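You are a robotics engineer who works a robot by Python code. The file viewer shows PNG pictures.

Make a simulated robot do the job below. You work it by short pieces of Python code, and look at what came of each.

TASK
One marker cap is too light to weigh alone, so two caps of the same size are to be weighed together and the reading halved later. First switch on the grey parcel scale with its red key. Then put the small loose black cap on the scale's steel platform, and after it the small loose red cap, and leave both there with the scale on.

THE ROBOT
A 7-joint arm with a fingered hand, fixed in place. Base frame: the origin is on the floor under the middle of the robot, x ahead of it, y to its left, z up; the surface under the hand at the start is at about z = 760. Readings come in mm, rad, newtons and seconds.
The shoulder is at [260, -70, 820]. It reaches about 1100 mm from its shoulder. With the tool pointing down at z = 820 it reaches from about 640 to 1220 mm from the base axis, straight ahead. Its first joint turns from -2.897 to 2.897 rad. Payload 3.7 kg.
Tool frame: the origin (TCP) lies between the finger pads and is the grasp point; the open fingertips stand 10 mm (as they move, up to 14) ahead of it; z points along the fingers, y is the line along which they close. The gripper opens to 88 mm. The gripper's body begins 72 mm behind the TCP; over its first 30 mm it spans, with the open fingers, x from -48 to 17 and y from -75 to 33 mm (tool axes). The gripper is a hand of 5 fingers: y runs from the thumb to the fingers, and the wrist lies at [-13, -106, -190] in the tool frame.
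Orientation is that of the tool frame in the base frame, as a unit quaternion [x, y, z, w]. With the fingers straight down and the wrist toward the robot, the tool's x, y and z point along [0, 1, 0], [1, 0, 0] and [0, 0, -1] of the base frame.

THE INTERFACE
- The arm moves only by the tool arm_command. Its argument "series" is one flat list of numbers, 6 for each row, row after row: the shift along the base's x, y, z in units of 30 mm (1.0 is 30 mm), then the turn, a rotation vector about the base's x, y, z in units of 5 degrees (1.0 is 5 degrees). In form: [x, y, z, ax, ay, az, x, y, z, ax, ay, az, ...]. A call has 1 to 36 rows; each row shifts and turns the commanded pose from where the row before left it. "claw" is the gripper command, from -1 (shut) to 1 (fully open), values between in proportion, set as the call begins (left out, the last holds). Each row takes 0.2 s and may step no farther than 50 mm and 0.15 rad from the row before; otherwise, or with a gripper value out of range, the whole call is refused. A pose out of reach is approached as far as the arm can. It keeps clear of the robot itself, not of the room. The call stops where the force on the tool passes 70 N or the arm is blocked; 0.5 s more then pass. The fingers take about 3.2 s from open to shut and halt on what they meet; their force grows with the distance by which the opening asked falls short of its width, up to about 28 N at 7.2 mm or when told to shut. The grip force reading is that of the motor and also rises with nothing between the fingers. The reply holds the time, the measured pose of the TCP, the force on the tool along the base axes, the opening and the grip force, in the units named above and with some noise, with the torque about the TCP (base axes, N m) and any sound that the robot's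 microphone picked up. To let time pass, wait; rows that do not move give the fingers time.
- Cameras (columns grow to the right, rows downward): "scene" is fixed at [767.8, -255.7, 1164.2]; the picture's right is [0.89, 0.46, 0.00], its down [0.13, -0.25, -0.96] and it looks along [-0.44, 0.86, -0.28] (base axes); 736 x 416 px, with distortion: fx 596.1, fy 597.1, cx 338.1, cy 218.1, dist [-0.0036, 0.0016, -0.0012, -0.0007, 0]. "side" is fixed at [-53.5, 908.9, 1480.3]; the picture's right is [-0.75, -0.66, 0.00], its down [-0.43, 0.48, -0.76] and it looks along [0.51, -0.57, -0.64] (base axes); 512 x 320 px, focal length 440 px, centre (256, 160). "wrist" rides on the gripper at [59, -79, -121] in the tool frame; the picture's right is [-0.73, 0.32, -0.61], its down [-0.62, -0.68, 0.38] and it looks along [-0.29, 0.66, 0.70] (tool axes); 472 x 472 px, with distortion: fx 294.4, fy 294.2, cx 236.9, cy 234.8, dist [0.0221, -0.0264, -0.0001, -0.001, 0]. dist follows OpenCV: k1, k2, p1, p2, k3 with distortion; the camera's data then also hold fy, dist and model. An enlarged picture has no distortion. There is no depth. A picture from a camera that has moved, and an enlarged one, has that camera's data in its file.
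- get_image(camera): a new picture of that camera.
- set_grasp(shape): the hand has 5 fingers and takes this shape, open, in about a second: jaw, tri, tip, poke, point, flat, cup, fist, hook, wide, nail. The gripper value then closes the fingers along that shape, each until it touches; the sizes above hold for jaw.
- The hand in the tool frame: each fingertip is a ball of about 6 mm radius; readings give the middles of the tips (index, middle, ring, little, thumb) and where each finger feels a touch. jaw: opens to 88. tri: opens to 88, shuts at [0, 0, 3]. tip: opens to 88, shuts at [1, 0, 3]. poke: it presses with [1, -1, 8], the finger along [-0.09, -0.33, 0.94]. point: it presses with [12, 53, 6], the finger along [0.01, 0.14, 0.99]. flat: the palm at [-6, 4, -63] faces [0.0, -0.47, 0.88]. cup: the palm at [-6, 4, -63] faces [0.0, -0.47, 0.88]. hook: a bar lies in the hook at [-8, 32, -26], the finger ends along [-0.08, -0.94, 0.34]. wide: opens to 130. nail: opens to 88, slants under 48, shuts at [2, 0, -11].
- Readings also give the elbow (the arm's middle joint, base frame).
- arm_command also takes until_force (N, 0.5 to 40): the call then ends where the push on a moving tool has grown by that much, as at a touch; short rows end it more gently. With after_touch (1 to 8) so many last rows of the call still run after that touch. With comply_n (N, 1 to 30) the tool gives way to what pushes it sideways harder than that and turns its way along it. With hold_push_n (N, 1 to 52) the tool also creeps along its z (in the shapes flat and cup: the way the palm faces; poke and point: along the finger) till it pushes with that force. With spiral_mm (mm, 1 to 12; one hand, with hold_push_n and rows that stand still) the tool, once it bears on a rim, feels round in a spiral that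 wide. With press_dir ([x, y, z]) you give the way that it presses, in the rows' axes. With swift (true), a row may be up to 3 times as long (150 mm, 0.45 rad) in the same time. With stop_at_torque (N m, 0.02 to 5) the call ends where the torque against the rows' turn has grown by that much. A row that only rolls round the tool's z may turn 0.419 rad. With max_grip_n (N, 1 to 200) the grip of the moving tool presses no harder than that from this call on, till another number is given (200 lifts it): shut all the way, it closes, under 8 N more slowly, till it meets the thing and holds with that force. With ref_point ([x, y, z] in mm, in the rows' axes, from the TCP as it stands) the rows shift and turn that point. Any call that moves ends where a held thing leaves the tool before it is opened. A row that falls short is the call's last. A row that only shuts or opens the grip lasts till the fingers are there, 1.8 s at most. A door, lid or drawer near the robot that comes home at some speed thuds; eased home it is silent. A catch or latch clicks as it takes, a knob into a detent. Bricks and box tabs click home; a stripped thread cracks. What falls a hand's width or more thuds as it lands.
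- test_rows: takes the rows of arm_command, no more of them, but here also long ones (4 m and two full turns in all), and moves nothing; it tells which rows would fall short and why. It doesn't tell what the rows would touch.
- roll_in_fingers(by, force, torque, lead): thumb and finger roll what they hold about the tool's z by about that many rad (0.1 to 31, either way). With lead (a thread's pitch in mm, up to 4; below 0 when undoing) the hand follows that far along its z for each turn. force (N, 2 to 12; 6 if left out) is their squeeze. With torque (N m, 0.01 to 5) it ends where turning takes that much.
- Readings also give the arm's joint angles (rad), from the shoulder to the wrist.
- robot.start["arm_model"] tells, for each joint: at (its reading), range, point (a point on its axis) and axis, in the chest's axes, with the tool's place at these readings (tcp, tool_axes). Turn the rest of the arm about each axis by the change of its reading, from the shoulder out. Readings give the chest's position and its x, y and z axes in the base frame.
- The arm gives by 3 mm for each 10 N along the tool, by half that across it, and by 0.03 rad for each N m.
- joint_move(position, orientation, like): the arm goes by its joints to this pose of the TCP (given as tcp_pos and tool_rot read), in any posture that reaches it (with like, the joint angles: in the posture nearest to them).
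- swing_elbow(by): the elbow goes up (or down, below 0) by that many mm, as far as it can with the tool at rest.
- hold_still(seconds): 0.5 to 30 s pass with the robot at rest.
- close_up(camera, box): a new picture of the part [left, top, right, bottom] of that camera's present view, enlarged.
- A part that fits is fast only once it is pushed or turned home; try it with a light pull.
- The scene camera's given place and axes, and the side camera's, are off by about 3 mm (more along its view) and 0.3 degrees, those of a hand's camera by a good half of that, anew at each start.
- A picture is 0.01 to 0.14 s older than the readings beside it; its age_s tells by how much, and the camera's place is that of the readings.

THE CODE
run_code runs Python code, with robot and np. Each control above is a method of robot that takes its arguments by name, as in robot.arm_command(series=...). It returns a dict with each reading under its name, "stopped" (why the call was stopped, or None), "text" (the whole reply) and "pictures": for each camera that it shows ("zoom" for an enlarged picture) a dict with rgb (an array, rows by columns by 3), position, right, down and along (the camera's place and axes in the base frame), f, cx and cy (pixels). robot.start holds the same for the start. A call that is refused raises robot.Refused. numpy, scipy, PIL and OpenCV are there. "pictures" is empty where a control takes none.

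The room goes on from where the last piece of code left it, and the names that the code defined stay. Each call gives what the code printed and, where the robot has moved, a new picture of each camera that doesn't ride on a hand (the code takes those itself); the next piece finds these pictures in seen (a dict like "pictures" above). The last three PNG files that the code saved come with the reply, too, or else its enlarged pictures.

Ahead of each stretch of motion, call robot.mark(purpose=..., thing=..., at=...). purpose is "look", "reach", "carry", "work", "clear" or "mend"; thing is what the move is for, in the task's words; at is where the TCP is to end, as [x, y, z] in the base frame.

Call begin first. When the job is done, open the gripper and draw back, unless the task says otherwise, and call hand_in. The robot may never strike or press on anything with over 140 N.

Request:
begin()

```text
The code runs in /workdir/runs/start0.
clock: 0.0
tcp_pos: [306.9, 453.0, 1009.7]
tool_rot: [0.707, 0.708, 0.0, 0.001]
force: [0.2, -0.1, -0.3]
wrist_torque: [-0.01, -0.01, 0.0]
grip_width: 87.8
gripper_force: 0.0
shape: jaw
fingertips: [[5.5, 48.8, 1.8], [-8.7, 49.5, 1.7], [-23.6, 49.6, -0.7], [-36.0, 47.8, -16.1], [0.2, -49.7, 1.4]]
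joint angles: [-1.702, 0.134, -0.017, 1.721, -0.648, 1.412, 1.833]
elbow: [244.3, 35.7, 1277.2]
chest position: [261.3, 0.4, 819.5]
chest axes: [[1.0, 0.0004, -0.0007], [-0.0004, 1.0, -0.0004], [0.0007, 0.0004, 1.0]]
at 0 s; pictures: scene, side
```

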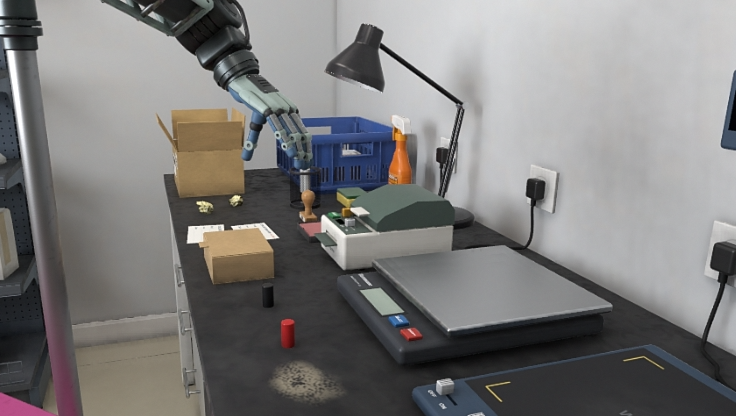

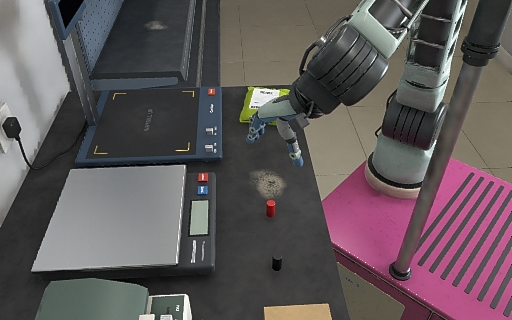

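```python
print(robot.start.keys())
print(robot.start['arm_model'])
for k,v in robot.start['pictures'].items():
    print(k,{a:b for a,b in v.items() if a!='rgb'})
r=robot.get_image(camera='wrist')
print(r['text'])
from PIL import Image
Image.fromarray(r['pictures']['wrist']['rgb']).save('w.png')
print({a:b for a,b in r['pictures']['wrist'].items() if a!='rgb'})
z1=robot.close_up(camera='scene',box=[230,250,450,380]); Image.fromarray(z1['pictures']['zoom']['rgb']).save('z1.png')
z2=robot.close_up(camera='side',box=[160,160,320,290]); Image.fromarray(z2['pictures']['zoom']['rgb']).save('z2.png')
for z in (z1,z2): print(z['text'],{a:b for a,b in z['pictures']['zoom'].items() if a!='rgb'},z['pictures']['zoom']['rgb'].shape)
```

```text
dict_keys(['stopped', 'text', 'clock', 'tcp_pos', 'tool_rot', 'force', 'wrist_torque', 'grip_width', 'gripper_force', 'shape', 'fingertips', 'joint angles', 'elbow', 'chest position', 'chest axes', 'pictures', 'arm_model'])
{'at': [-1.70239, 0.13404, -0.01693, 1.7202, -0.64804, 1.41232, 1.83225], 'range': [[-2.86234, 2.86234], [-1.46608, 2.05949], [-2.56563, 2.56563], [0.03491, 2.56563], [-2.86234, 2.86234], [-2.00713, 2.00713], [-3.00197, 3.00197]], 'point': [[-0.4, -70.3, -159.5], [-0.6, -70.4, 0.5], [-3.1, -51.9, 139.2], [-13.8, 32.4, 457.1], [-29.7, 170.3, 460.4], [-60.4, 438.6, 381.8], [-18.2, 438.6, 326.0]], 'axis': [[0.0007, 0.0004, -1.0], [-0.9914, -0.1312, -0.0007], [-0.0182, 0.132, 0.9911], [-0.9934, -0.1145, -0.003], [-0.1092, 0.954, -0.2793], [-0.771, -0.2586, -0.582], [0.6023, 0.0007, -0.7982]], 'slides': [False, False, False, False, False, False, False], 'tcp': [45.6, 451.3, 192.1], 'tool_axes': [[-0.0005, 1.0, 0.0005], [1.0, 0.0005, 0.0006], [0.0006, 0.0005, -1.0]]}
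scene {'position': array([ 767.8, -255.7, 1164.2]), 'right': array([0.8904, 0.4553, 0.    ]), 'down': array([ 0.1262, -0.2469, -0.9608]), 'along': array([-0.4374,  0.8554, -0.2773]), 'f': 596.1, 'cx': 338.1, 'cy': 218.1, 'fy': 597.1, 'dist': array([-0.0036,  0.0016, -0.0012, -0.0007,  0.    ]), 'model': 'radial', 'age_s': 0.132}
wrist {'position': array([ 226.8,  511.7, 1131.7]), 'right': array([ 0.323 , -0.7255,  0.6076]), 'down': array([-0.6807, -0.6242, -0.3835]), 'along': array([ 0.6576, -0.2897, -0.6955]), 'f': 294.4, 'cx': 236.9, 'cy': 234.8, 'fy': 294.2, 'dist': array([ 0.0221, -0.0264, -0.0001, -0.001 ,  0.    ]), 'model': 'radial', 'age_s': 0.127}
side {'position': array([ -53.5,  908.9, 1480.3]), 'right': array([-0.75  , -0.6614,  0.    ]), 'down': array([-0.4265,  0.4836, -0.7643]), 'along': array([ 0.5056, -0.5732, -0.6448]), 'f': 439.6, 'cx': 256.0, 'cy': 160.0, 'age_s': 0.124}
taken
{'position': array([ 226.8,  511.7, 1131.7]), 'right': array([ 0.323 , -0.7255,  0.6076]), 'down': array([-0.6807, -0.6242, -0.3835]), 'along': array([ 0.6576, -0.2897, -0.6955]), 'f': 294.4, 'cx': 236.9, 'cy': 234.8, 'fy': 294.2, 'dist': array([ 0.0221, -0.0264, -0.0001, -0.001 ,  0.    ]), 'model': 'radial', 'age_s': 0.127}
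3.20 times; it has an f, cx and cy of its own {'position': array([ 767.8, -255.7, 1164.2]), 'right': array([0.8904, 0.4553, 0.    ]), 'down': array([ 0.1262, -0.2469, -0.9608]), 'along': array([-0.4374,  0.8554, -0.2773]), 'f': 1907.1, 'cx': 361.6, 'cy': -102.1, 'age_s': 0.132} (416, 736, 3)
2.46 times; it has an f, cx and cy of its own {'position': array([ -53.5,  908.9, 1480.3]), 'right': array([-0.75  , -0.6614,  0.    ]), 'down': array([-0.4265,  0.4836, -0.7643]), 'along': array([ 0.5056, -0.5732, -0.6448]), 'f': 1082.1, 'cx': 295.4, 'cy': 0.0, 'age_s': 0.124} (320, 512, 3)
at 0 s; pictures: w.png, z1.png, z2.png
```

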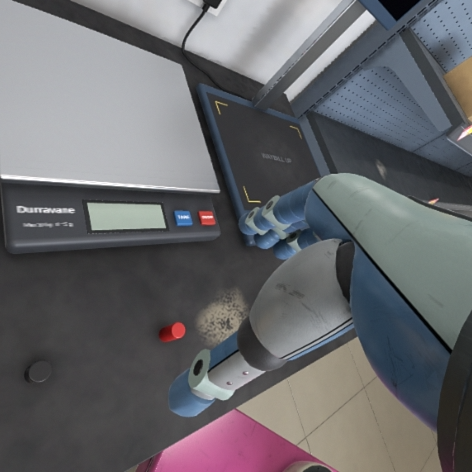

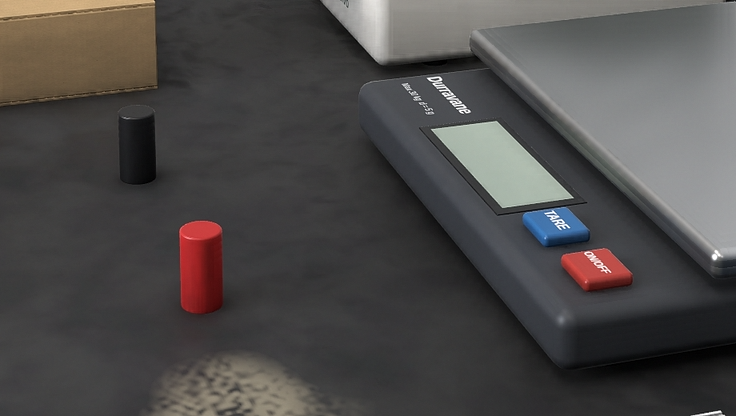

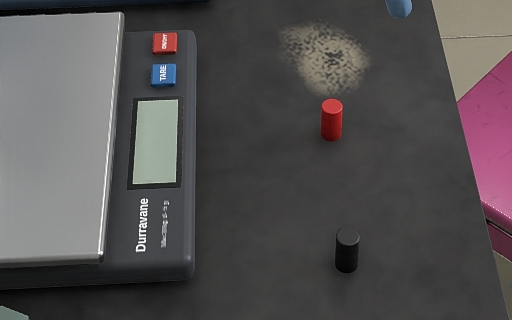

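```python
import cv2
def ray(p,u,v):
    if 'dist' in p:
        K=np.array([[p['f'],0,p['cx']],[0,p.get('fy',p['f']),p['cy']],[0,0,1]])
        x,y=cv2.undistortPoints(np.array([[[u,v]]],float),K,np.array(p['dist']))[0,0]
    else:
        x=(u-p['cx'])/p['f']; y=(v-p['cy'])/p.get('fy',p['f'])
    d=np.array(p['along'])+x*np.array(p['right'])+y*np.array(p['down'])
    return np.array(p['position'],float),d/np.linalg.norm(d)
def tri(*rays):
    A=np.zeros((3,3));b=np.zeros(3)
    for o,d in rays:
        M=np.eye(3)-np.outer(d,d);A+=M;b+=M@o
    X=np.linalg.solve(A,b)
    return X,[round(float(np.linalg.norm(np.cross(X-o,d))),1) for o,d in rays]
def onz(p,u,v,z):
    o,d=ray(p,u,v);return o+d*(z-o[2])/d[2]
def proj(p,X):
    q=np.array(X,float)-p['position']
    x=q@p['right']/(q@p['along']);y=q@p['down']/(q@p['along'])
    return np.array([p['cx']+p['f']*x,p['cy']+p.get('fy',p['f'])*y])
def zoom(cam,box,fn=None):
    z=robot.close_up(camera=cam,box=box)['pictures']['zoom']
    if fn: Image.fromarray(z['rgb']).save(fn)
    return z
np.set_printoptions(precision=1,suppress=True)
Z1=z1['pictures']['zoom'];Z2=z2['pictures']['zoom'];W0=r['pictures']['wrist']
print('red top',tri(ray(Z1,201,229),ray(Z2,332,106),ray(W0,178,330)))
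print('black top',tri(ray(Z1,136.5,111),ray(Z2,348,236),ray(W0,40,372)))
print('key',tri(ray(Z1,597,265),ray(Z2,165,42),ray(W0,207.5,217)))
print('tare',tri(ray(Z1,557,222),ray(Z2,163.5,74),ray(W0,183.5,217)))
print('plat corner',tri(ray(Z1,718,256),ray(Z2,124,13),ray(W0,219,189)))
print('plat corner2',tri(ray(Z1,472,31),ray(Z2,103,259)))
A=zoom('wrist',[140,170,240,270],'a.png')
B=zoom('wrist',[10,270,200,420],'b.png')
C=zoom('scene',[365,295,445,355],'c.png')
```

```text
red top (array([361.4, 387.6, 795.8]), [1.0, 1.9, 1.1])
black top (array([261.7, 486.6, 795.8]), [0.6, 2.1, 1.6])
key (array([529.3, 429.6, 799.1]), [2.1, 1.9, 0.6])
tare (array([499.4, 459.9, 798.9]), [1.8, 1.8, 0.5])
plat corner (array([578. , 438.3, 811.9]), [3.2, 1.9, 3.4])
plat corner2 (array([380.5, 633.6, 810.3]), [0.6, 0.6])
at 0 s; pictures: a.png, b.png, c.png
```

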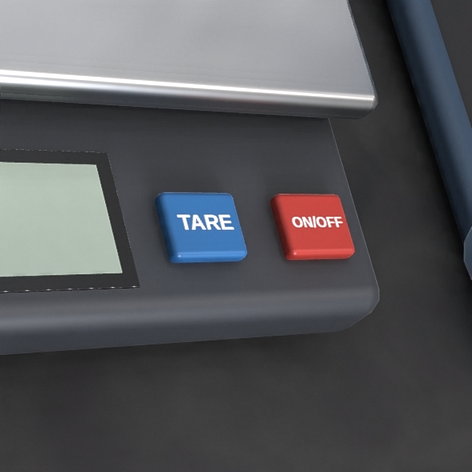

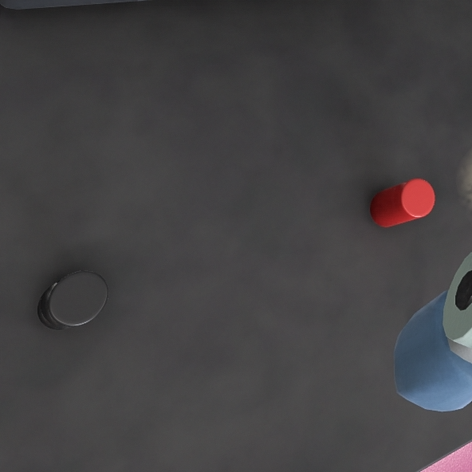

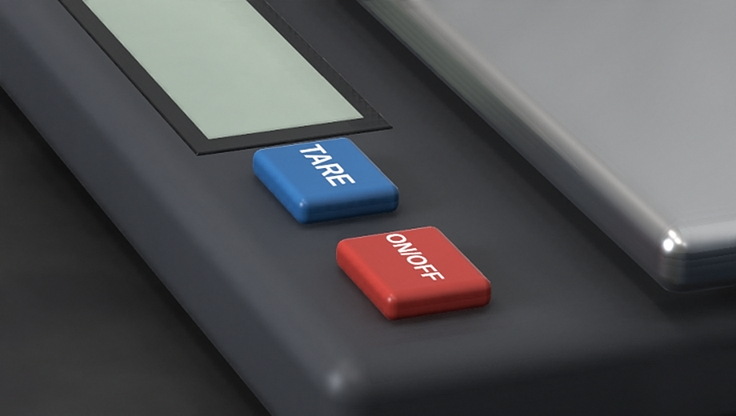

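```python
D=zoom('side',[185,165,225,200],'d.png')
E=zoom('side',[245,190,305,280],'e.png')
F=zoom('scene',[240,275,320,355],'f.png')
for a,c in [((275,195),(434,227)),((338,195),(490,283)),((354,252),(392,301)),((289,252),(338,242))]:
    print(tri(ray(A,*a),ray(C,*c)))
S=robot.start['pictures']['scene'];SD=robot.start['pictures']['side']
for a,c in [((372,260),(178,265)),((503,245),(32,270)),((612,305),(70,168)),((447,329),(186,165))]:
    print('plat',tri(ray(S,*a),ray(SD,*c)))
print('red',tri(ray(Z1,201,229),ray(Z2,332,106),ray(B,418,197.5)), onz(B,418,197.5,796))
print('black',tri(ray(Z1,136.5,111),ray(Z2,348,236),ray(B,78,297)), onz(B,78,297,796))
for X,w in (([361.4,387.6,796],42),([261.7,486.6,796],36)):
    print(w/Z1['f']*((np.array(X)-Z1['position'])@Z1['along']), proj(Z1,X),proj(Z1,[X[0],X[1],760]),proj(Z2,X),proj(Z2,[X[0],X[1],760]))
```

```text
(array([526.1, 446.3, 797.9]), [0.8, 0.8])
(array([543.9, 428.5, 798.3]), [1.0, 1.0])
(array([529.6, 413.8, 797.8]), [0.8, 0.8])
(array([511.6, 432.4, 797.6]), [0.9, 0.9])
plat (array([380.2, 632.9, 810.2]), [1.0, 1.0])
plat (array([566. , 816. , 812.5]), [3.4, 3.4])
plat (array([763.8, 620.7, 813. ]), [5.6, 5.6])
plat (array([576.1, 436.2, 812.9]), [3.2, 3.2])
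red (array([361.5, 387.4, 795.8]), [1.0, 1.8, 1.0]) [360.4 387.7 796. ]
black (array([262. , 486.9, 795.8]), [1.0, 1.7, 0.9]) [261.1 487.  796. ]
18.28214654711342 [203.2 227.9] [205.  302.5] [333.7 107. ] [332.8 135.1]
18.092183482774892 [137.4 110.1] [139.7 176. ] [350.5 236.7] [349.  264.8]
at 0 s; pictures: d.png, e.png, f.png
```

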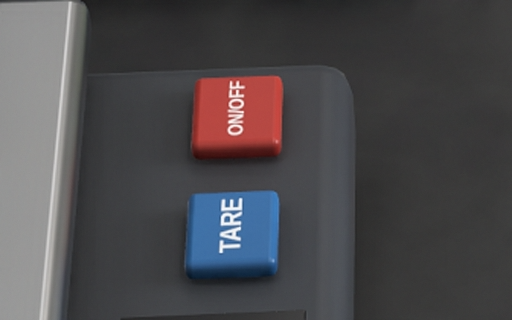

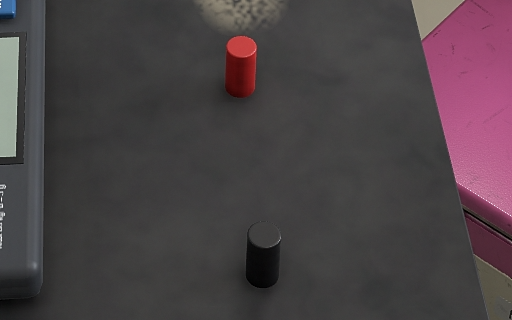

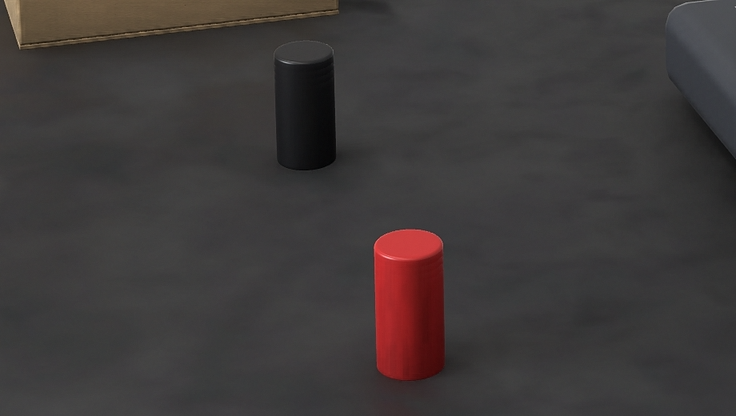

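```python
from scipy.spatial.transform import Rotation as Rot
from scipy.interpolate import CubicSpline
print('box',onz(S,215,283,760),onz(S,274,279,760))
R0=Rot.from_matrix(np.array([[0,1,0],[1,0,0],[0,0,-1]],float).T)
st=dict(robot.start)
def show(r):
    global st
    st=r
    print(r['text'])
    return r
def rows_for(pts,speed=32,Rgoal=None,start=None,nmin=2):
    """smooth Bezier path from the present TCP by the control points, eased"""
    p0=np.array(st['tcp_pos'] if start is None else start,float)
    P=np.array([p0]+[np.array(p,float) for p in pts])
    t=np.linspace(0,1,400)
    from math import comb
    n=len(P)-1
    Cv=sum(comb(n,i)*((1-t)**(n-i)*t**i)[:,None]*P[i] for i in range(n+1))
    s=np.r_[0,np.cumsum(np.linalg.norm(np.diff(Cv,axis=0),axis=1))]
    N=max(nmin,int(np.ceil(s[-1]*1.5/speed)))
    u=np.linspace(0,1,N+1);e=3*u**2-2*u**3
    Q=np.stack([np.interp(e*s[-1],s,Cv[:,k]) for k in range(3)],1)
    rv=np.zeros(3)
    if Rgoal is not None: rv=(Rgoal*Rot.from_quat(st['tool_rot']).inv()).as_rotvec()
    rows=np.c_[np.diff(Q,axis=0)/30,np.diff(e)[:,None]*np.degrees(rv)/5]
    return [float(x) for x in rows.ravel()],Q
key=np.array([528.0,430.2,798.0])
tip=R0.apply([1,-1,8])
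above=key-tip+[0,0,22]
ser,Q=rows_for([[above[0]-30,above[1],980],above+[0,0,70],above],speed=42)
print(Q)
t=robot.test_rows(series=ser);print(t['text'])
```

```text
box [124.6 521.9 760. ] [207.5 585.6 760. ]
[[ 306.9  453.  1009.7]
 [ 313.   452.2 1008.7]
 [ 330.   450.2 1005.7]
 [ 355.4  447.1 1000.3]
 [ 386.9  443.3  991.8]
 [ 421.6  439.4  979.1]
 [ 456.4  435.6  961. ]
 [ 487.3  432.4  936.7]
 [ 510.   430.4  907.4]
 [ 522.7  429.5  877.2]
 [ 527.7  429.2  851.6]
 [ 528.9  429.2  834.3]
 [ 529.   429.2  828. ]]
every row is in reach
fingertips at the last pose, as now bent (base frame): [[577.0, 433.0, 828.0], [578.0, 419.0, 827.0], [578.0, 405.0, 830.0], [576.0, 392.0, 846.0], [478.0, 428.0, 829.0]]
at 0 s; pictures: scene, side
```

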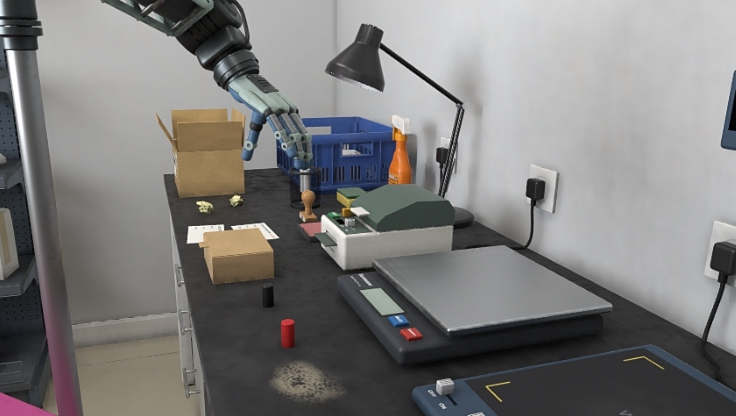

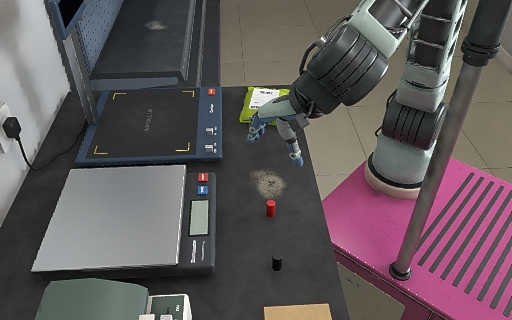

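```python
robot.mark(purpose='reach',thing='red key of the grey parcel scale',at=[float(x) for x in above])
show(robot.set_grasp(shape='poke'))
ser,Q=rows_for([[above[0]-30,above[1],960],above+[0,0,70],above],speed=42,Rgoal=R0)
show(robot.arm_command(series=ser))
W=robot.get_image(camera='wrist')['pictures']['wrist'];Image.fromarray(W['rgb']).save('w.png')
C=zoom('scene',[345,270,465,355],'c.png')
D=zoom('side',[165,135,245,205],'d.png')
```

```text
clock: 1.6
tcp_pos: [306.8, 452.9, 1010.0]
tool_rot: [0.707, 0.707, -0.001, 0.001]
force: [0.2, 0.2, 0.0]
wrist_torque: [0.01, 0.0, 0.0]
grip_width: 0.0
gripper_force: 0.0
shape: poke
fingertips: [[2.1, 3.4, 2.6], [-7.7, -2.8, -37.5], [-21.8, -6.2, -44.5], [-32.3, -7.6, -47.5], [11.1, 0.4, -31.3]]
joint angles: [-1.702, 0.134, -0.017, 1.719, -0.648, 1.414, 1.831]
elbow: [244.3, 35.7, 1277.2]
chest position: [261.2, 0.3, 819.5]
chest axes: [[1.0, 0.0, -0.0007], [0.0, 1.0, -0.0004], [0.0007, 0.0004, 1.0]]
clock: 5.2
tcp_pos: [529.4, 426.9, 828.6]
tool_rot: [0.707, 0.708, -0.001, 0.001]
force: [-0.7, -0.5, 0.2]
wrist_torque: [-0.01, -0.04, -0.01]
grip_width: 0.0
gripper_force: 0.1
shape: poke
fingertips: [[2.0, -0.1, 1.9], [-7.8, -3.2, -40.3], [-20.9, -5.9, -45.4], [-30.8, -7.8, -51.8], [4.7, -2.8, -34.2]]
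joint angles: [-1.429, 0.286, -0.216, 1.998, -0.803, 0.799, 1.785]
elbow: [293.3, 98.9, 1251.5]
joints allow a turn about the tool's z of: [2.618, -0.873]
chest position: [261.4, 0.4, 819.4]
chest axes: [[1.0, 0.0, -0.0008], [0.0, 1.0, -0.0005], [0.0008, 0.0005, 1.0]]
at 5 s; pictures: scene, side, w.png, c.png, d.png
```

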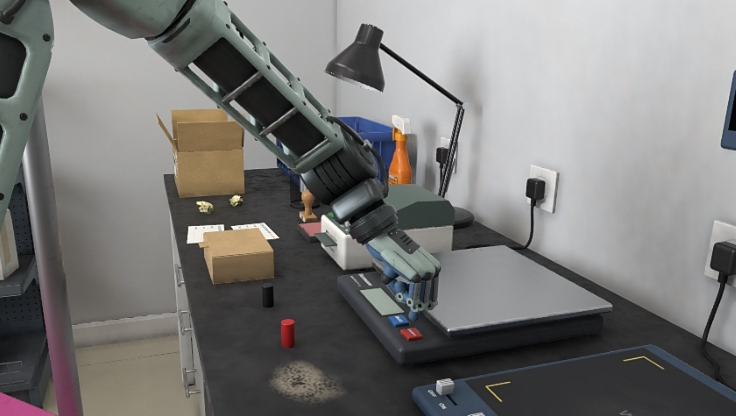

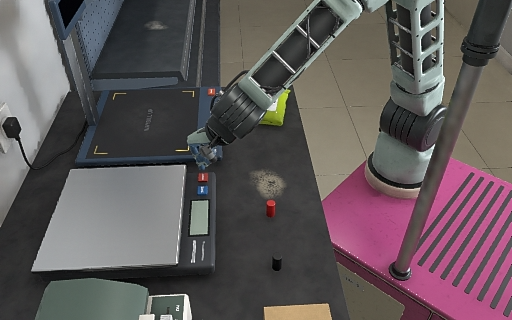

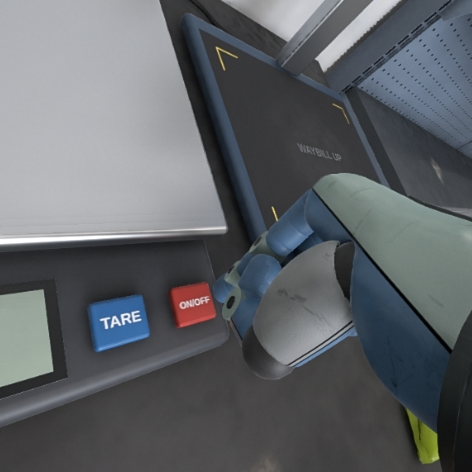

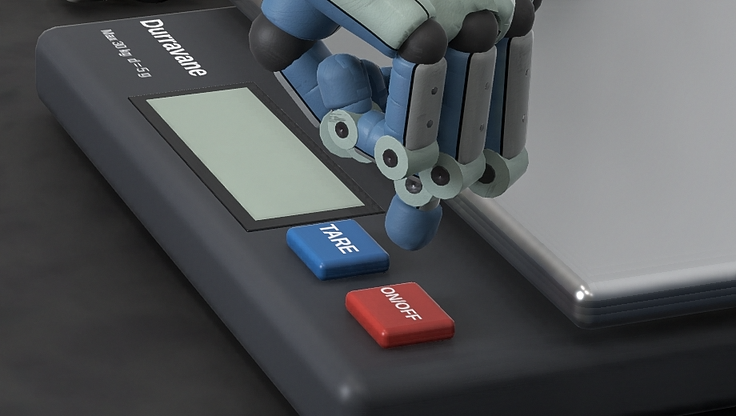

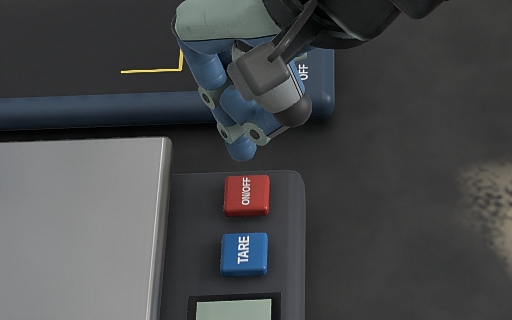

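```python
A2=zoom('wrist',[150,255,250,345],'a.png')
for c in [(171,288),(208,282),(216,317),(179,327)]: print(onz(W,*c,798))
ft=np.array(st['tcp_pos'])+Rot.from_quat(st['tool_rot']).apply(st['fingertips'][0])
print(ft,proj(C,ft),proj(D,ft),proj(A2,ft))
g=np.r_[ft[:2],798];print(proj(C,g),proj(D,g),proj(A2,g))
print(W['position'],A2['position'])
```

```text
[527.6 445.7 798. ]
[545.4 427.2 798. ]
[529.4 412.6 798. ]
[511.8 430.7 798. ]
[529.3 428.9 826.7] [410. 212.] [246.6 152.5] [345.6 187.5]
[406.3 309. ] [251.  195.5] [212.6 245.8]
[450.9 485.7 948.3] [450.9 485.7 948.3]
at 5 s; pictures: a.png
```

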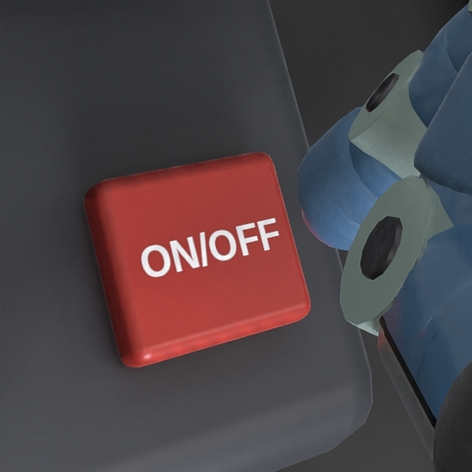

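```python
robot.mark(purpose='work',thing='red key of the grey parcel scale',at=[528.7,427.4,802.0])
dz=[-9,-8,-3,-2,-2,-2,-2,-2,-2,-2]
rows=[[0,0,d/30,0,0,0] for d in dz]
rows[0][0]=-0.7/30;rows[0][1]=0.3/30
rows+=[[0,0,12/30,0,0,0],[0,0,18/30,0,0,0]]
show(robot.arm_command(series=[float(x) for x in np.ravel(rows)],until_force=7,after_touch=2))
print(st['stopped'])
W=robot.get_image(camera='wrist')['pictures']['wrist'];Image.fromarray(W['rgb']).save('w.png')
C=zoom('scene',[345,270,465,355],'c.png')
D=zoom('side',[160,165,250,245],'d.png')
```

```text
clock: 8.3
tcp_pos: [528.8, 428.1, 836.1]
tool_rot: [0.707, 0.708, 0.0, 0.0]
force: [0.1, 0.1, -0.5]
wrist_torque: [0.0, 0.0, -0.01]
grip_width: 0.0
gripper_force: 0.0
shape: poke
fingertips: [[1.8, 1.3, 2.7], [-7.8, -3.2, -40.3], [-20.9, -5.9, -45.4], [-30.8, -7.8, -51.8], [4.7, -2.8, -34.2]]
joint angles: [-1.424, 0.276, -0.208, 1.991, -0.796, 0.815, 1.773]
elbow: [292.6, 91.9, 1259.5]
joints allow a turn about the tool's z of: [2.618, -0.873]
a touch in row 7; it went on from row 11
chest position: [261.4, 0.4, 819.4]
chest axes: [[1.0, 0.0, -0.0008], [0.0, 1.0, -0.0005], [0.0008, 0.0005, 1.0]]
heard: click
None
at 8 s; pictures: scene, side, w.png, c.png, d.png
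```

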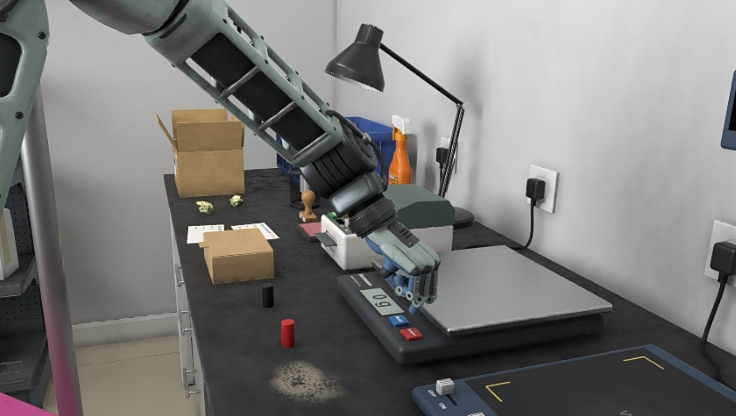

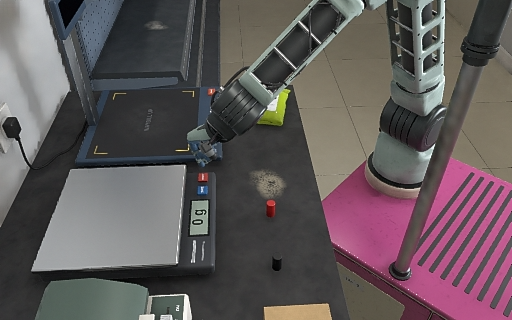

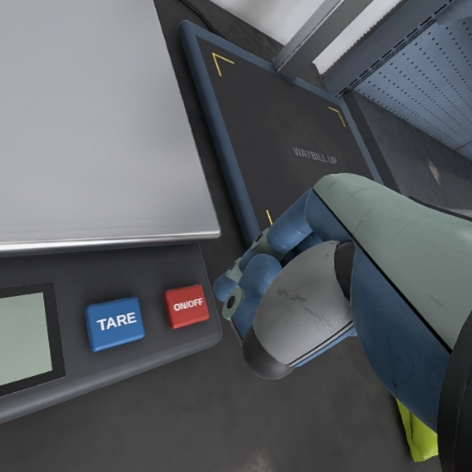

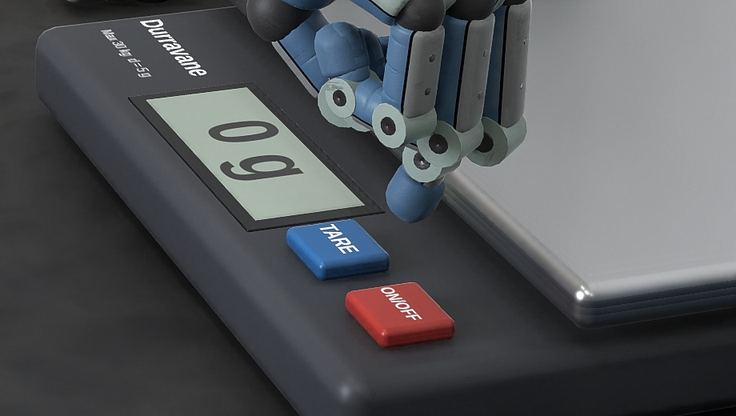

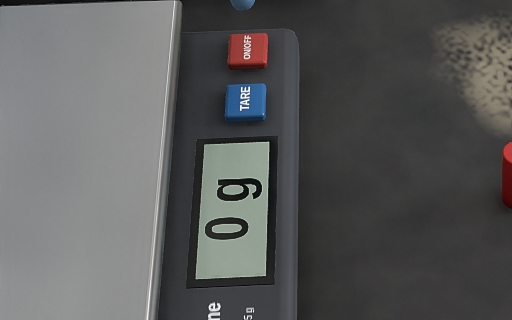

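```python
black=np.array([261.5,486.8]);red=np.array([361.0,387.5])
goal=np.r_[black+[0,1.5],838]
ser,Q=rows_for([[470,440,875],np.r_[goal[:2]+[30,-8],875],goal],speed=44,Rgoal=R0)
t=robot.test_rows(series=ser);print(t['text'])
if 'every row is in reach' in t['text']:
    robot.mark(purpose='reach',thing='small loose black cap',at=[float(goal[0]),float(goal[1]),786.0])
    show(robot.arm_command(series=ser))
    show(robot.set_grasp(shape='tri'))
    W=robot.get_image(camera='wrist')['pictures']['wrist'];Image.fromarray(W['rgb']).save('w.png')
    C=zoom('scene',[205,235,335,320],'c.png')
    D=zoom('side',[230,200,330,280],'d.png')
```

```text
every row is in reach
fingertips at the last pose, as now bent (base frame): [[261.0, 491.0, 835.0], [257.0, 481.0, 878.0], [254.0, 468.0, 884.0], [253.0, 458.0, 890.0], [257.0, 494.0, 872.0]]
clock: 10.7
tcp_pos: [259.3, 487.9, 839.1]
tool_rot: [0.707, 0.707, 0.0, 0.001]
force: [-0.3, 0.1, 0.5]
wrist_torque: [-0.02, 0.01, 0.0]
grip_width: 0.0
gripper_force: 0.1
shape: poke
fingertips: [[2.3, 1.6, 1.3], [-7.8, -3.2, -40.3], [-20.9, -5.9, -45.4], [-30.8, -7.8, -51.8], [4.7, -2.8, -34.2]]
joint angles: [-1.78, 0.351, -0.019, 1.862, -0.689, 1.169, 2.117]
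elbow: [222.5, 128.1, 1244.7]
joints allow a turn about the tool's z of: [1.571, -1.396]
chest position: [261.2, 0.4, 819.5]
chest axes: [[1.0, 0.0, -0.0006], [0.0, 1.0, -0.0007], [0.0006, 0.0007, 1.0]]
clock: 11.6
tcp_pos: [259.4, 487.7, 839.1]
tool_rot: [0.707, 0.708, -0.001, 0.001]
force: [0.5, 0.2, -0.2]
wrist_torque: [0.0, -0.03, 0.0]
grip_width: 80.6
gripper_force: 0.1
shape: tri
fingertips: [[6.4, 45.5, 4.7], [-7.0, 46.2, 4.0], [-20.9, -5.9, -45.4], [-30.8, -7.8, -51.8], [-0.3, -46.8, 2.1]]
joint angles: [-1.778, 0.351, -0.019, 1.864, -0.689, 1.169, 2.117]
elbow: [221.1, 125.6, 1245.0]
chest position: [261.2, 0.4, 819.5]
chest axes: [[1.0, 0.0, -0.0006], [0.0, 1.0, -0.0007], [0.0006, 0.0007, 1.0]]
at 12 s; pictures: scene, side, w.png, c.png, d.png
```

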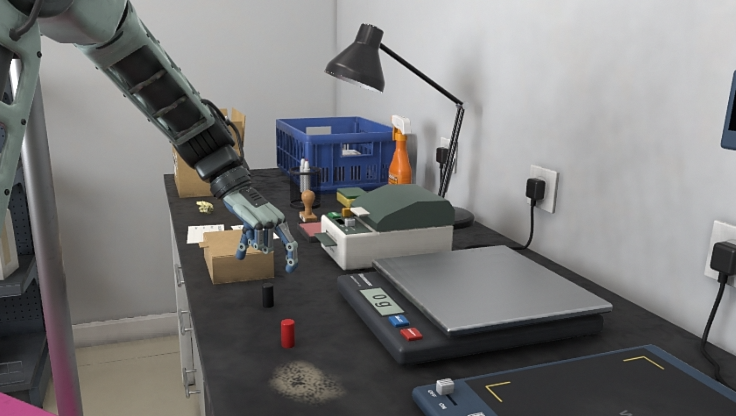

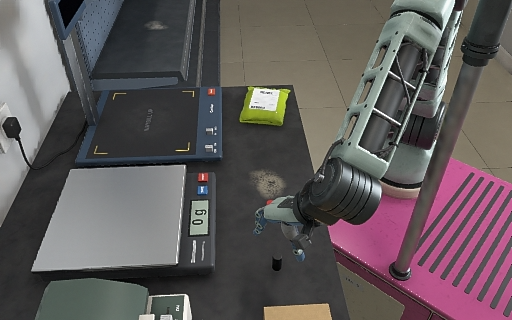

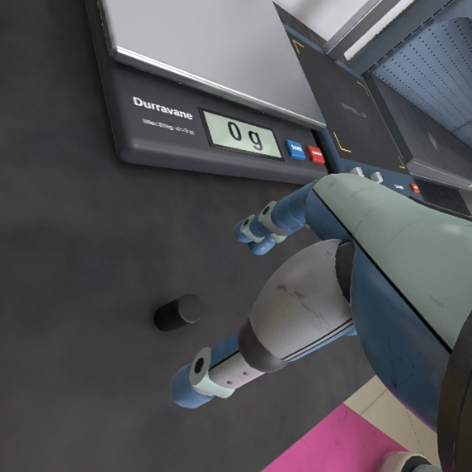

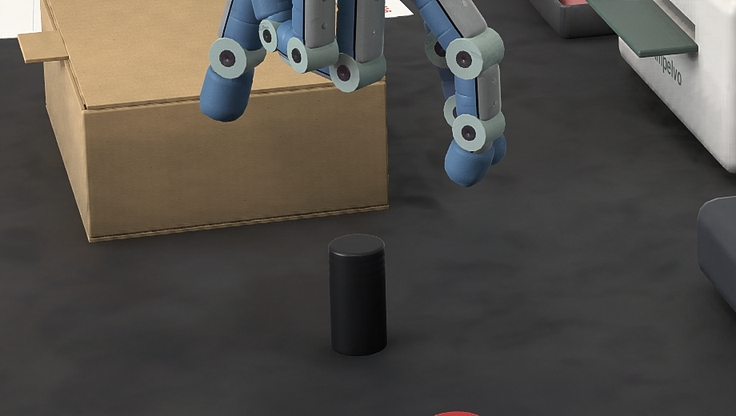

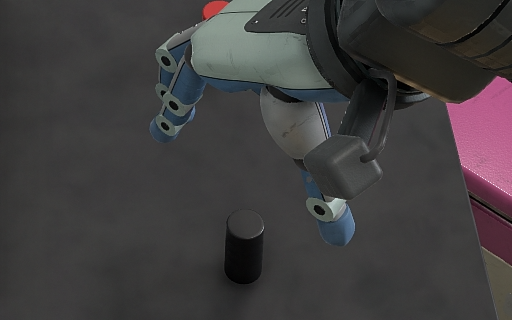

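```python
A3=zoom('wrist',[135,270,220,355],'a.png')
print(onz(W,190,308,796),onz(W,190,308,797))
print(tri(ray(W,190,308),ray(C,357,245),ray(D,245,223)))
print(tri(ray(W,190,308),ray(B,78,297)))
Rt=Rot.from_quat(st['tool_rot'])
for i in (0,1,4):
    ft=np.array(st['tcp_pos'])+Rt.apply(st['fingertips'][i]);print(i,ft,proj(C,ft),proj(D,ft),proj(W,ft))
def draw_cap(p,xy,z0,z1,rad,fn):
    im=np.ascontiguousarray(p['rgb']).copy()
    im=np.clip(im.astype(float)*1.8,0,255).astype(np.uint8)
    for z in (z0,z1):
        for a in np.linspace(0,2*np.pi,40):
            u,v=proj(p,[xy[0]+rad*np.cos(a),xy[1]+rad*np.sin(a),z]);cv2.circle(im,(int(round(u)),int(round(v))),1,(0,255,0),-1)
    Image.fromarray(im).save(fn)
draw_cap(A3,black,760,796,9,'b.png')
```

```text
[261.5 486.9 796. ] [261.  487.3 797. ]
(array([262.7, 486.4, 795.2]), [0.7, 1.1, 1.7])
(array([261.1, 487.1, 796.7]), [0.1, 0.1])
0 [304.9 494.2 834.4] [480.5 146. ] [171.6 135.2] [241.4 229.9]
1 [305.6 480.8 835.1] [460.4 157.5] [188.9 117.2] [257.6 241.9]
4 [212.6 487.3 837. ] [231.2 100.4] [336.2 227.5] [188.  385.2]
at 12 s; pictures: a.png, b.png
```

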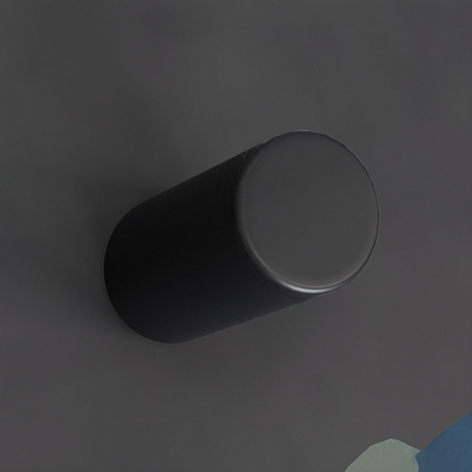

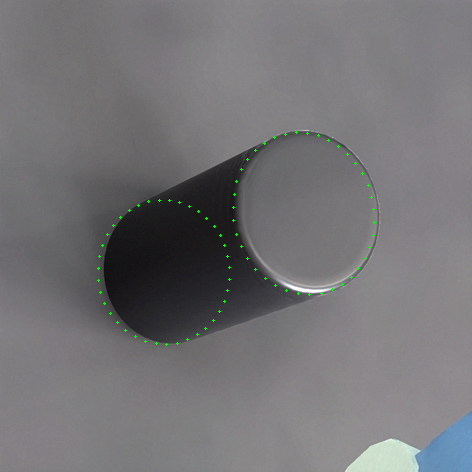

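```python
goal=np.array([261.3,486.8,785.5])
ser,Q=rows_for([goal+[0,0,25],goal],speed=12,Rgoal=R0)
show(robot.arm_command(series=ser,claw=-0.2))
W=robot.get_image(camera='wrist')['pictures']['wrist']
A3=zoom('wrist',[160,225,290,355],'a.png')
C=zoom('scene',[230,262,310,317],'c.png')
D=zoom('side',[245,225,315,280],'d.png')
Rt=Rot.from_quat(st['tool_rot'])
for i in (0,1,4):
    ft=np.array(st['tcp_pos'])+Rt.apply(st['fingertips'][i]);print(i,ft,proj(C,ft),proj(D,ft),proj(A3,ft))
```

```text
clock: 13.6
tcp_pos: [262.2, 488.6, 784.0]
tool_rot: [0.707, 0.707, -0.001, 0.001]
force: [1.1, 0.5, 0.1]
wrist_torque: [0.01, -0.01, -0.02]
grip_width: 35.1
gripper_force: 0.2
shape: tri
fingertips: [[6.9, 23.2, 3.3], [-7.0, 23.8, 3.4], [-20.9, -5.9, -45.4], [-30.7, -5.8, -52.4], [0.4, -23.6, 1.8]]
joint angles: [-1.78, 0.417, -0.024, 1.915, -0.724, 1.077, 2.197]
elbow: [214.9, 150.7, 1230.2]
joints allow a turn about the tool's z of: [1.571, -5.411]
chest position: [261.2, 0.5, 819.5]
chest axes: [[1.0, 0.0, -0.0006], [0.0, 1.0, -0.0007], [0.0006, 0.0007, 1.0]]
0 [285.4 495.5 780.7] [472.1 242.1] [173.7 188. ] [252.7 101.1]
1 [286.  481.6 780.6] [439.2 266.4] [198.9 162.1] [316.4 150.6]
4 [238.6 489.  782.2] [271.8 206.9] [295.3 249.9] [173.7 386.9]
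at 14 s; pictures: scene, side, a.png, c.png, d.png
```

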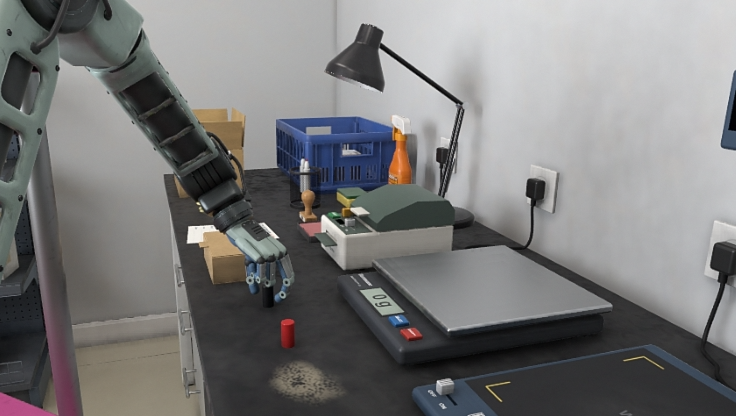

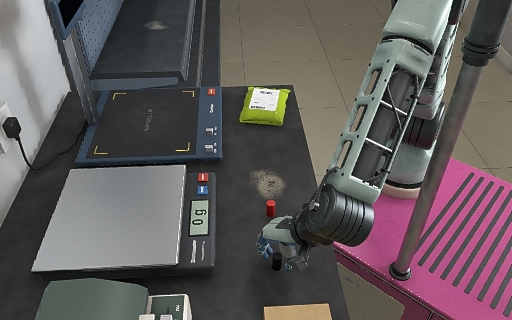

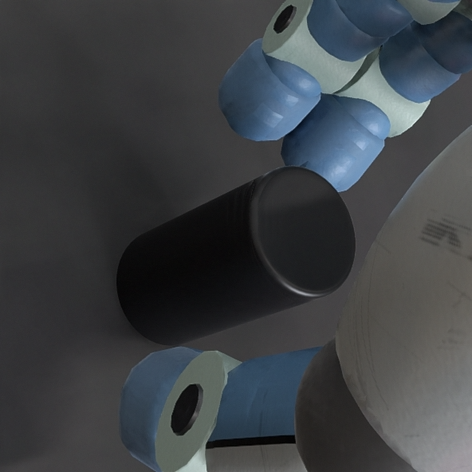

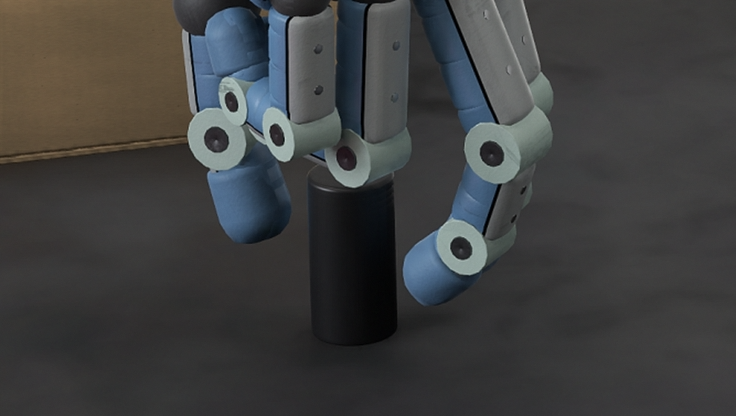

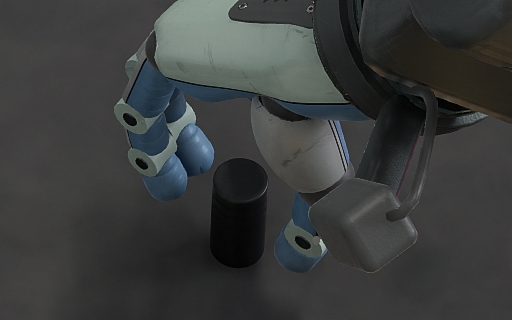

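```python
c=onz(A3,303,231,796.3);print(c)
d=np.array([261.3,486.8,784.3])-np.array(st['tcp_pos'])
rows=[list(d/30)+[0,0,0],[0]*6,[0]*6]
show(robot.arm_command(series=[float(x) for x in np.ravel(rows)],claw=-1,max_grip_n=6))
A3=zoom('wrist',[160,225,290,355],'a.png')
C=zoom('scene',[230,262,310,317],'c.png')
D=zoom('side',[245,225,315,280],'d.png')
```

```text
[260.7 487.3 796.3]
clock: 14.6
tcp_pos: [262.7, 488.4, 784.2]
tool_rot: [0.707, 0.708, -0.001, 0.001]
force: [0.6, -1.0, 0.1]
mean force: [-0.04, -0.28, 0.4]
wrist_torque: [-0.01, 0.04, 0.01]
grip_width: 12.3
gripper_force: 0.1
shape: tri
fingertips: [[7.4, 13.1, 3.6], [-7.2, 9.3, 4.2], [-20.9, -5.9, -45.4], [-30.7, -5.8, -52.4], [0.2, -13.8, 3.6]]
touch: [-, [-4.6, 5.8, 4.0], -, -, [-0.4, -10.6, 3.4]]
joint angles: [-1.78, 0.414, -0.024, 1.918, -0.724, 1.077, 2.197]
elbow: [213.7, 151.1, 1232.6]
joints allow a turn about the tool's z of: [1.571, -5.411]
chest position: [261.2, 0.5, 819.5]
chest axes: [[1.0, 0.0, -0.0006], [0.0, 1.0, -0.0007], [0.0006, 0.0007, 1.0]]
at 15 s; pictures: scene, side, a.png, c.png, d.png
```

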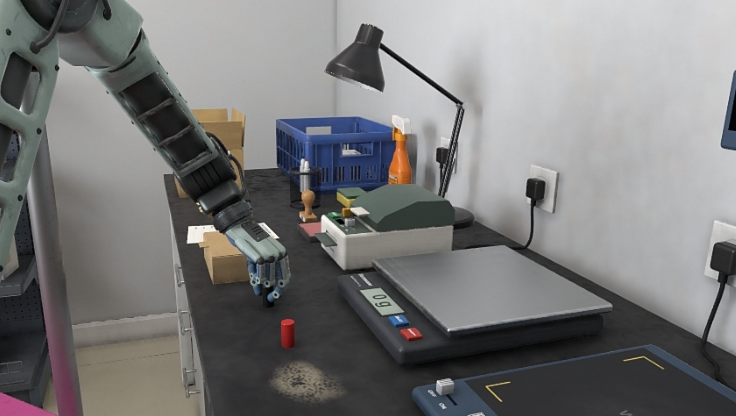

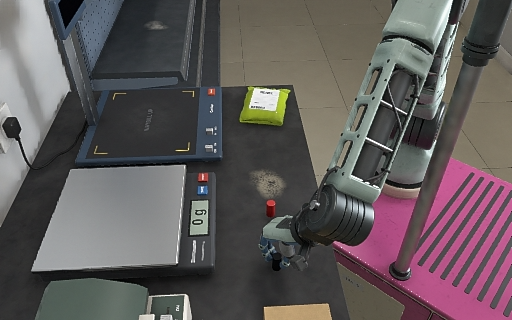

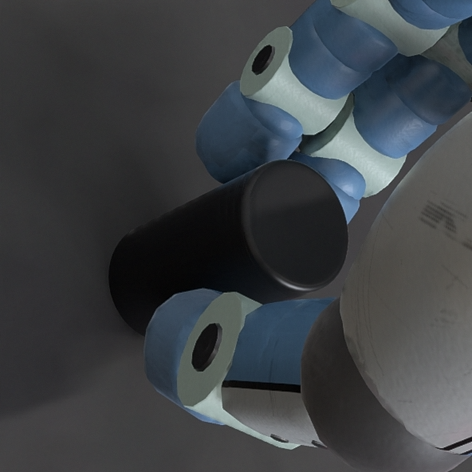

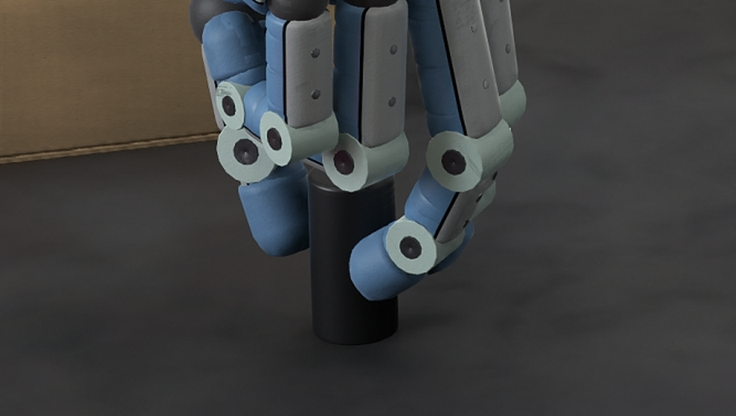

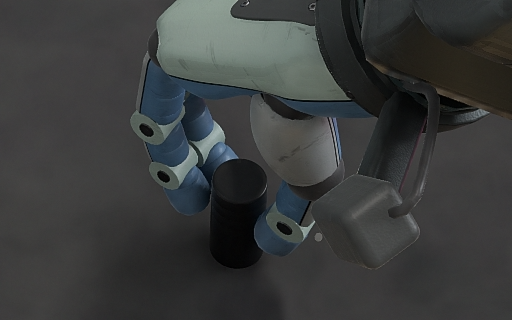

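```python
show(robot.arm_command(series=[0.0]*12,claw=-1))
A3=zoom('wrist',[160,225,290,355],'a.png')
C=zoom('scene',[230,262,310,317],'c.png')
```

```text
clock: 15.5
tcp_pos: [262.7, 488.4, 784.2]
tool_rot: [0.707, 0.708, -0.001, 0.001]
force: [-0.3, 0.2, 0.8]
mean force: [0.18, -0.02, 0.37]
wrist_torque: [0.02, -0.02, -0.03]
grip_width: 12.5
gripper_force: 3.8
shape: tri
fingertips: [[7.2, 11.4, 3.0], [-8.2, 8.7, 4.2], [-20.4, -5.2, -49.5], [-30.9, -6.5, -55.5], [0.3, -15.2, 2.0]]
touch: [[4.7, 7.0, 2.3], [-6.2, 6.1, 3.7], -, -, [0.3, -9.5, 2.5]]
joint angles: [-1.78, 0.414, -0.024, 1.918, -0.724, 1.077, 2.197]
elbow: [213.7, 151.1, 1232.6]
joints allow a turn about the tool's z of: [1.571, -5.411]
chest position: [261.2, 0.5, 819.5]
chest axes: [[1.0, 0.0, -0.0006], [0.0, 1.0, -0.0007], [0.0006, 0.0007, 1.0]]
at 15 s; pictures: scene, side, a.png, c.png
```

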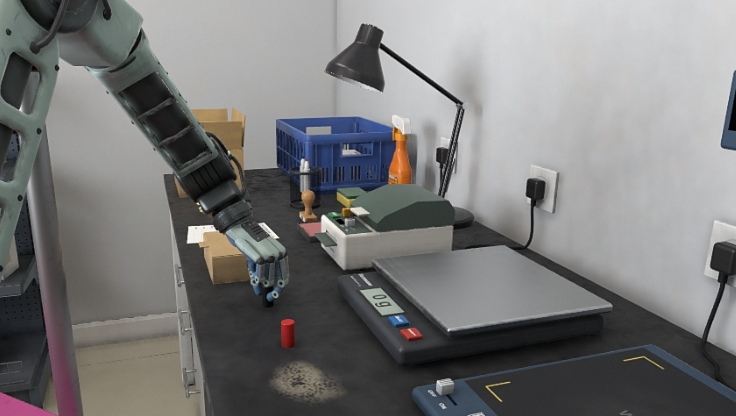

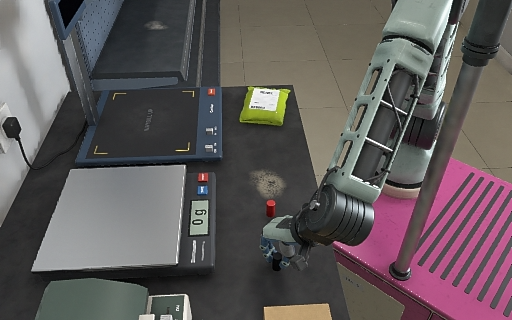

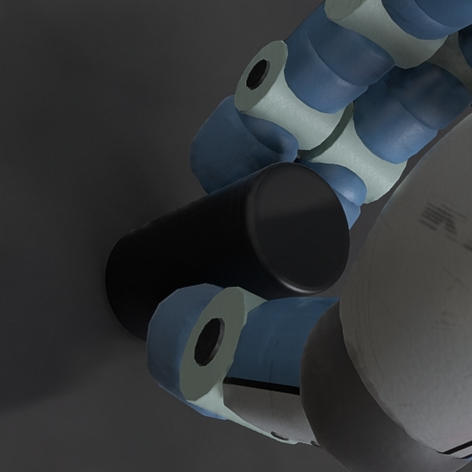

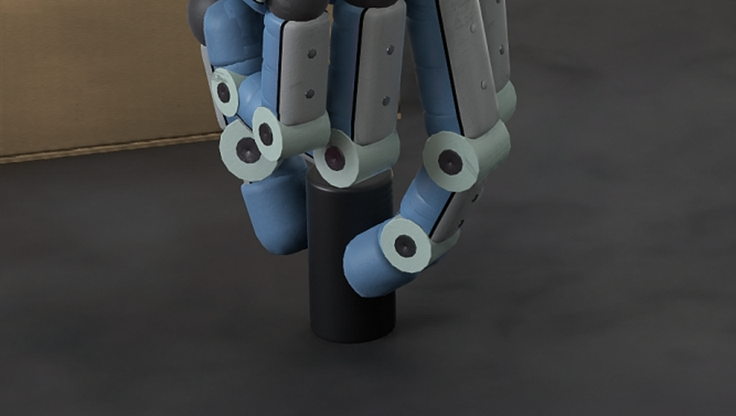

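```python
p=np.array(st['tcp_pos'])
goal=np.array([540,640,849.0])
ser,Q=rows_for([p+[0,0,130],goal+[-40,-22,75],goal],speed=40)
print(Q)
t=robot.test_rows(series=ser);print(t['text'])
if 'every row is in reach' in t['text']:
    robot.mark(purpose='carry',thing='small loose black cap',at=[540.0,640.0,835.0])
    show(robot.arm_command(series=ser))
    W=robot.get_image(camera='wrist')['pictures']['wrist']
    A4=zoom('wrist',[160,225,290,355],'a.png')
    u,v=proj(S,goal-[0,0,10]);C=zoom('scene',[u-45,v-30,u+45,v+30],'c.png')
    u,v=proj(SD,goal-[0,0,10]);D=zoom('side',[u-40,v-27,u+40,v+27],'d.png')
```

```text
[[262.7 488.4 784.2]
 [262.8 488.5 789.1]
 [264.4 489.3 802.7]
 [270.7 492.8 822.7]
 [284.7 500.4 844.7]
 [306.9 512.5 864.5]
 [335.1 527.9 879.7]
 [366.9 545.3 889.8]
 [400.1 563.5 895.1]
 [433.1 581.5 895.8]
 [464.2 598.5 892.3]
 [491.6 613.5 885.1]
 [513.9 625.7 874.8]
 [529.3 634.1 863. ]
 [537.6 638.7 853. ]
 [540.  640.  849. ]]
every row is in reach
fingertips at the last pose, as now bent (base frame): [[550.0, 645.0, 846.0], [548.0, 630.0, 845.0], [533.0, 617.0, 899.0], [533.0, 606.0, 904.0], [524.0, 638.0, 847.0]]
clock: 19.1
tcp_pos: [538.3, 636.4, 849.3]
tool_rot: [0.707, 0.707, 0.002, -0.003]
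force: [-0.4, 0.8, -0.3]
wrist_torque: [-0.03, -0.01, -0.04]
grip_width: 10.3
gripper_force: 4.2
shape: tri
fingertips: [[6.9, 10.2, 3.4], [-8.6, 8.6, 3.1], [-21.3, -3.4, -51.9], [-30.8, -5.4, -56.8], [0.1, -14.8, 2.9]]
touch: [[5.7, 6.0, 3.8], [-6.4, 6.1, 2.0], -, -, [-0.9, -10.3, 3.1]]
joint angles: [-1.381, 0.654, -0.089, 1.321, -0.656, 1.077, 1.611]
elbow: [324.8, 242.5, 1162.8]
joints allow a turn about the tool's z of: [1.222, -3.491]
chest position: [261.4, 0.7, 819.4]
chest axes: [[1.0, 0.0, -0.0009], [0.0, 1.0, -0.001], [0.0009, 0.001, 1.0]]
at 19 s; pictures: scene, side, a.png, c.png, d.png
```

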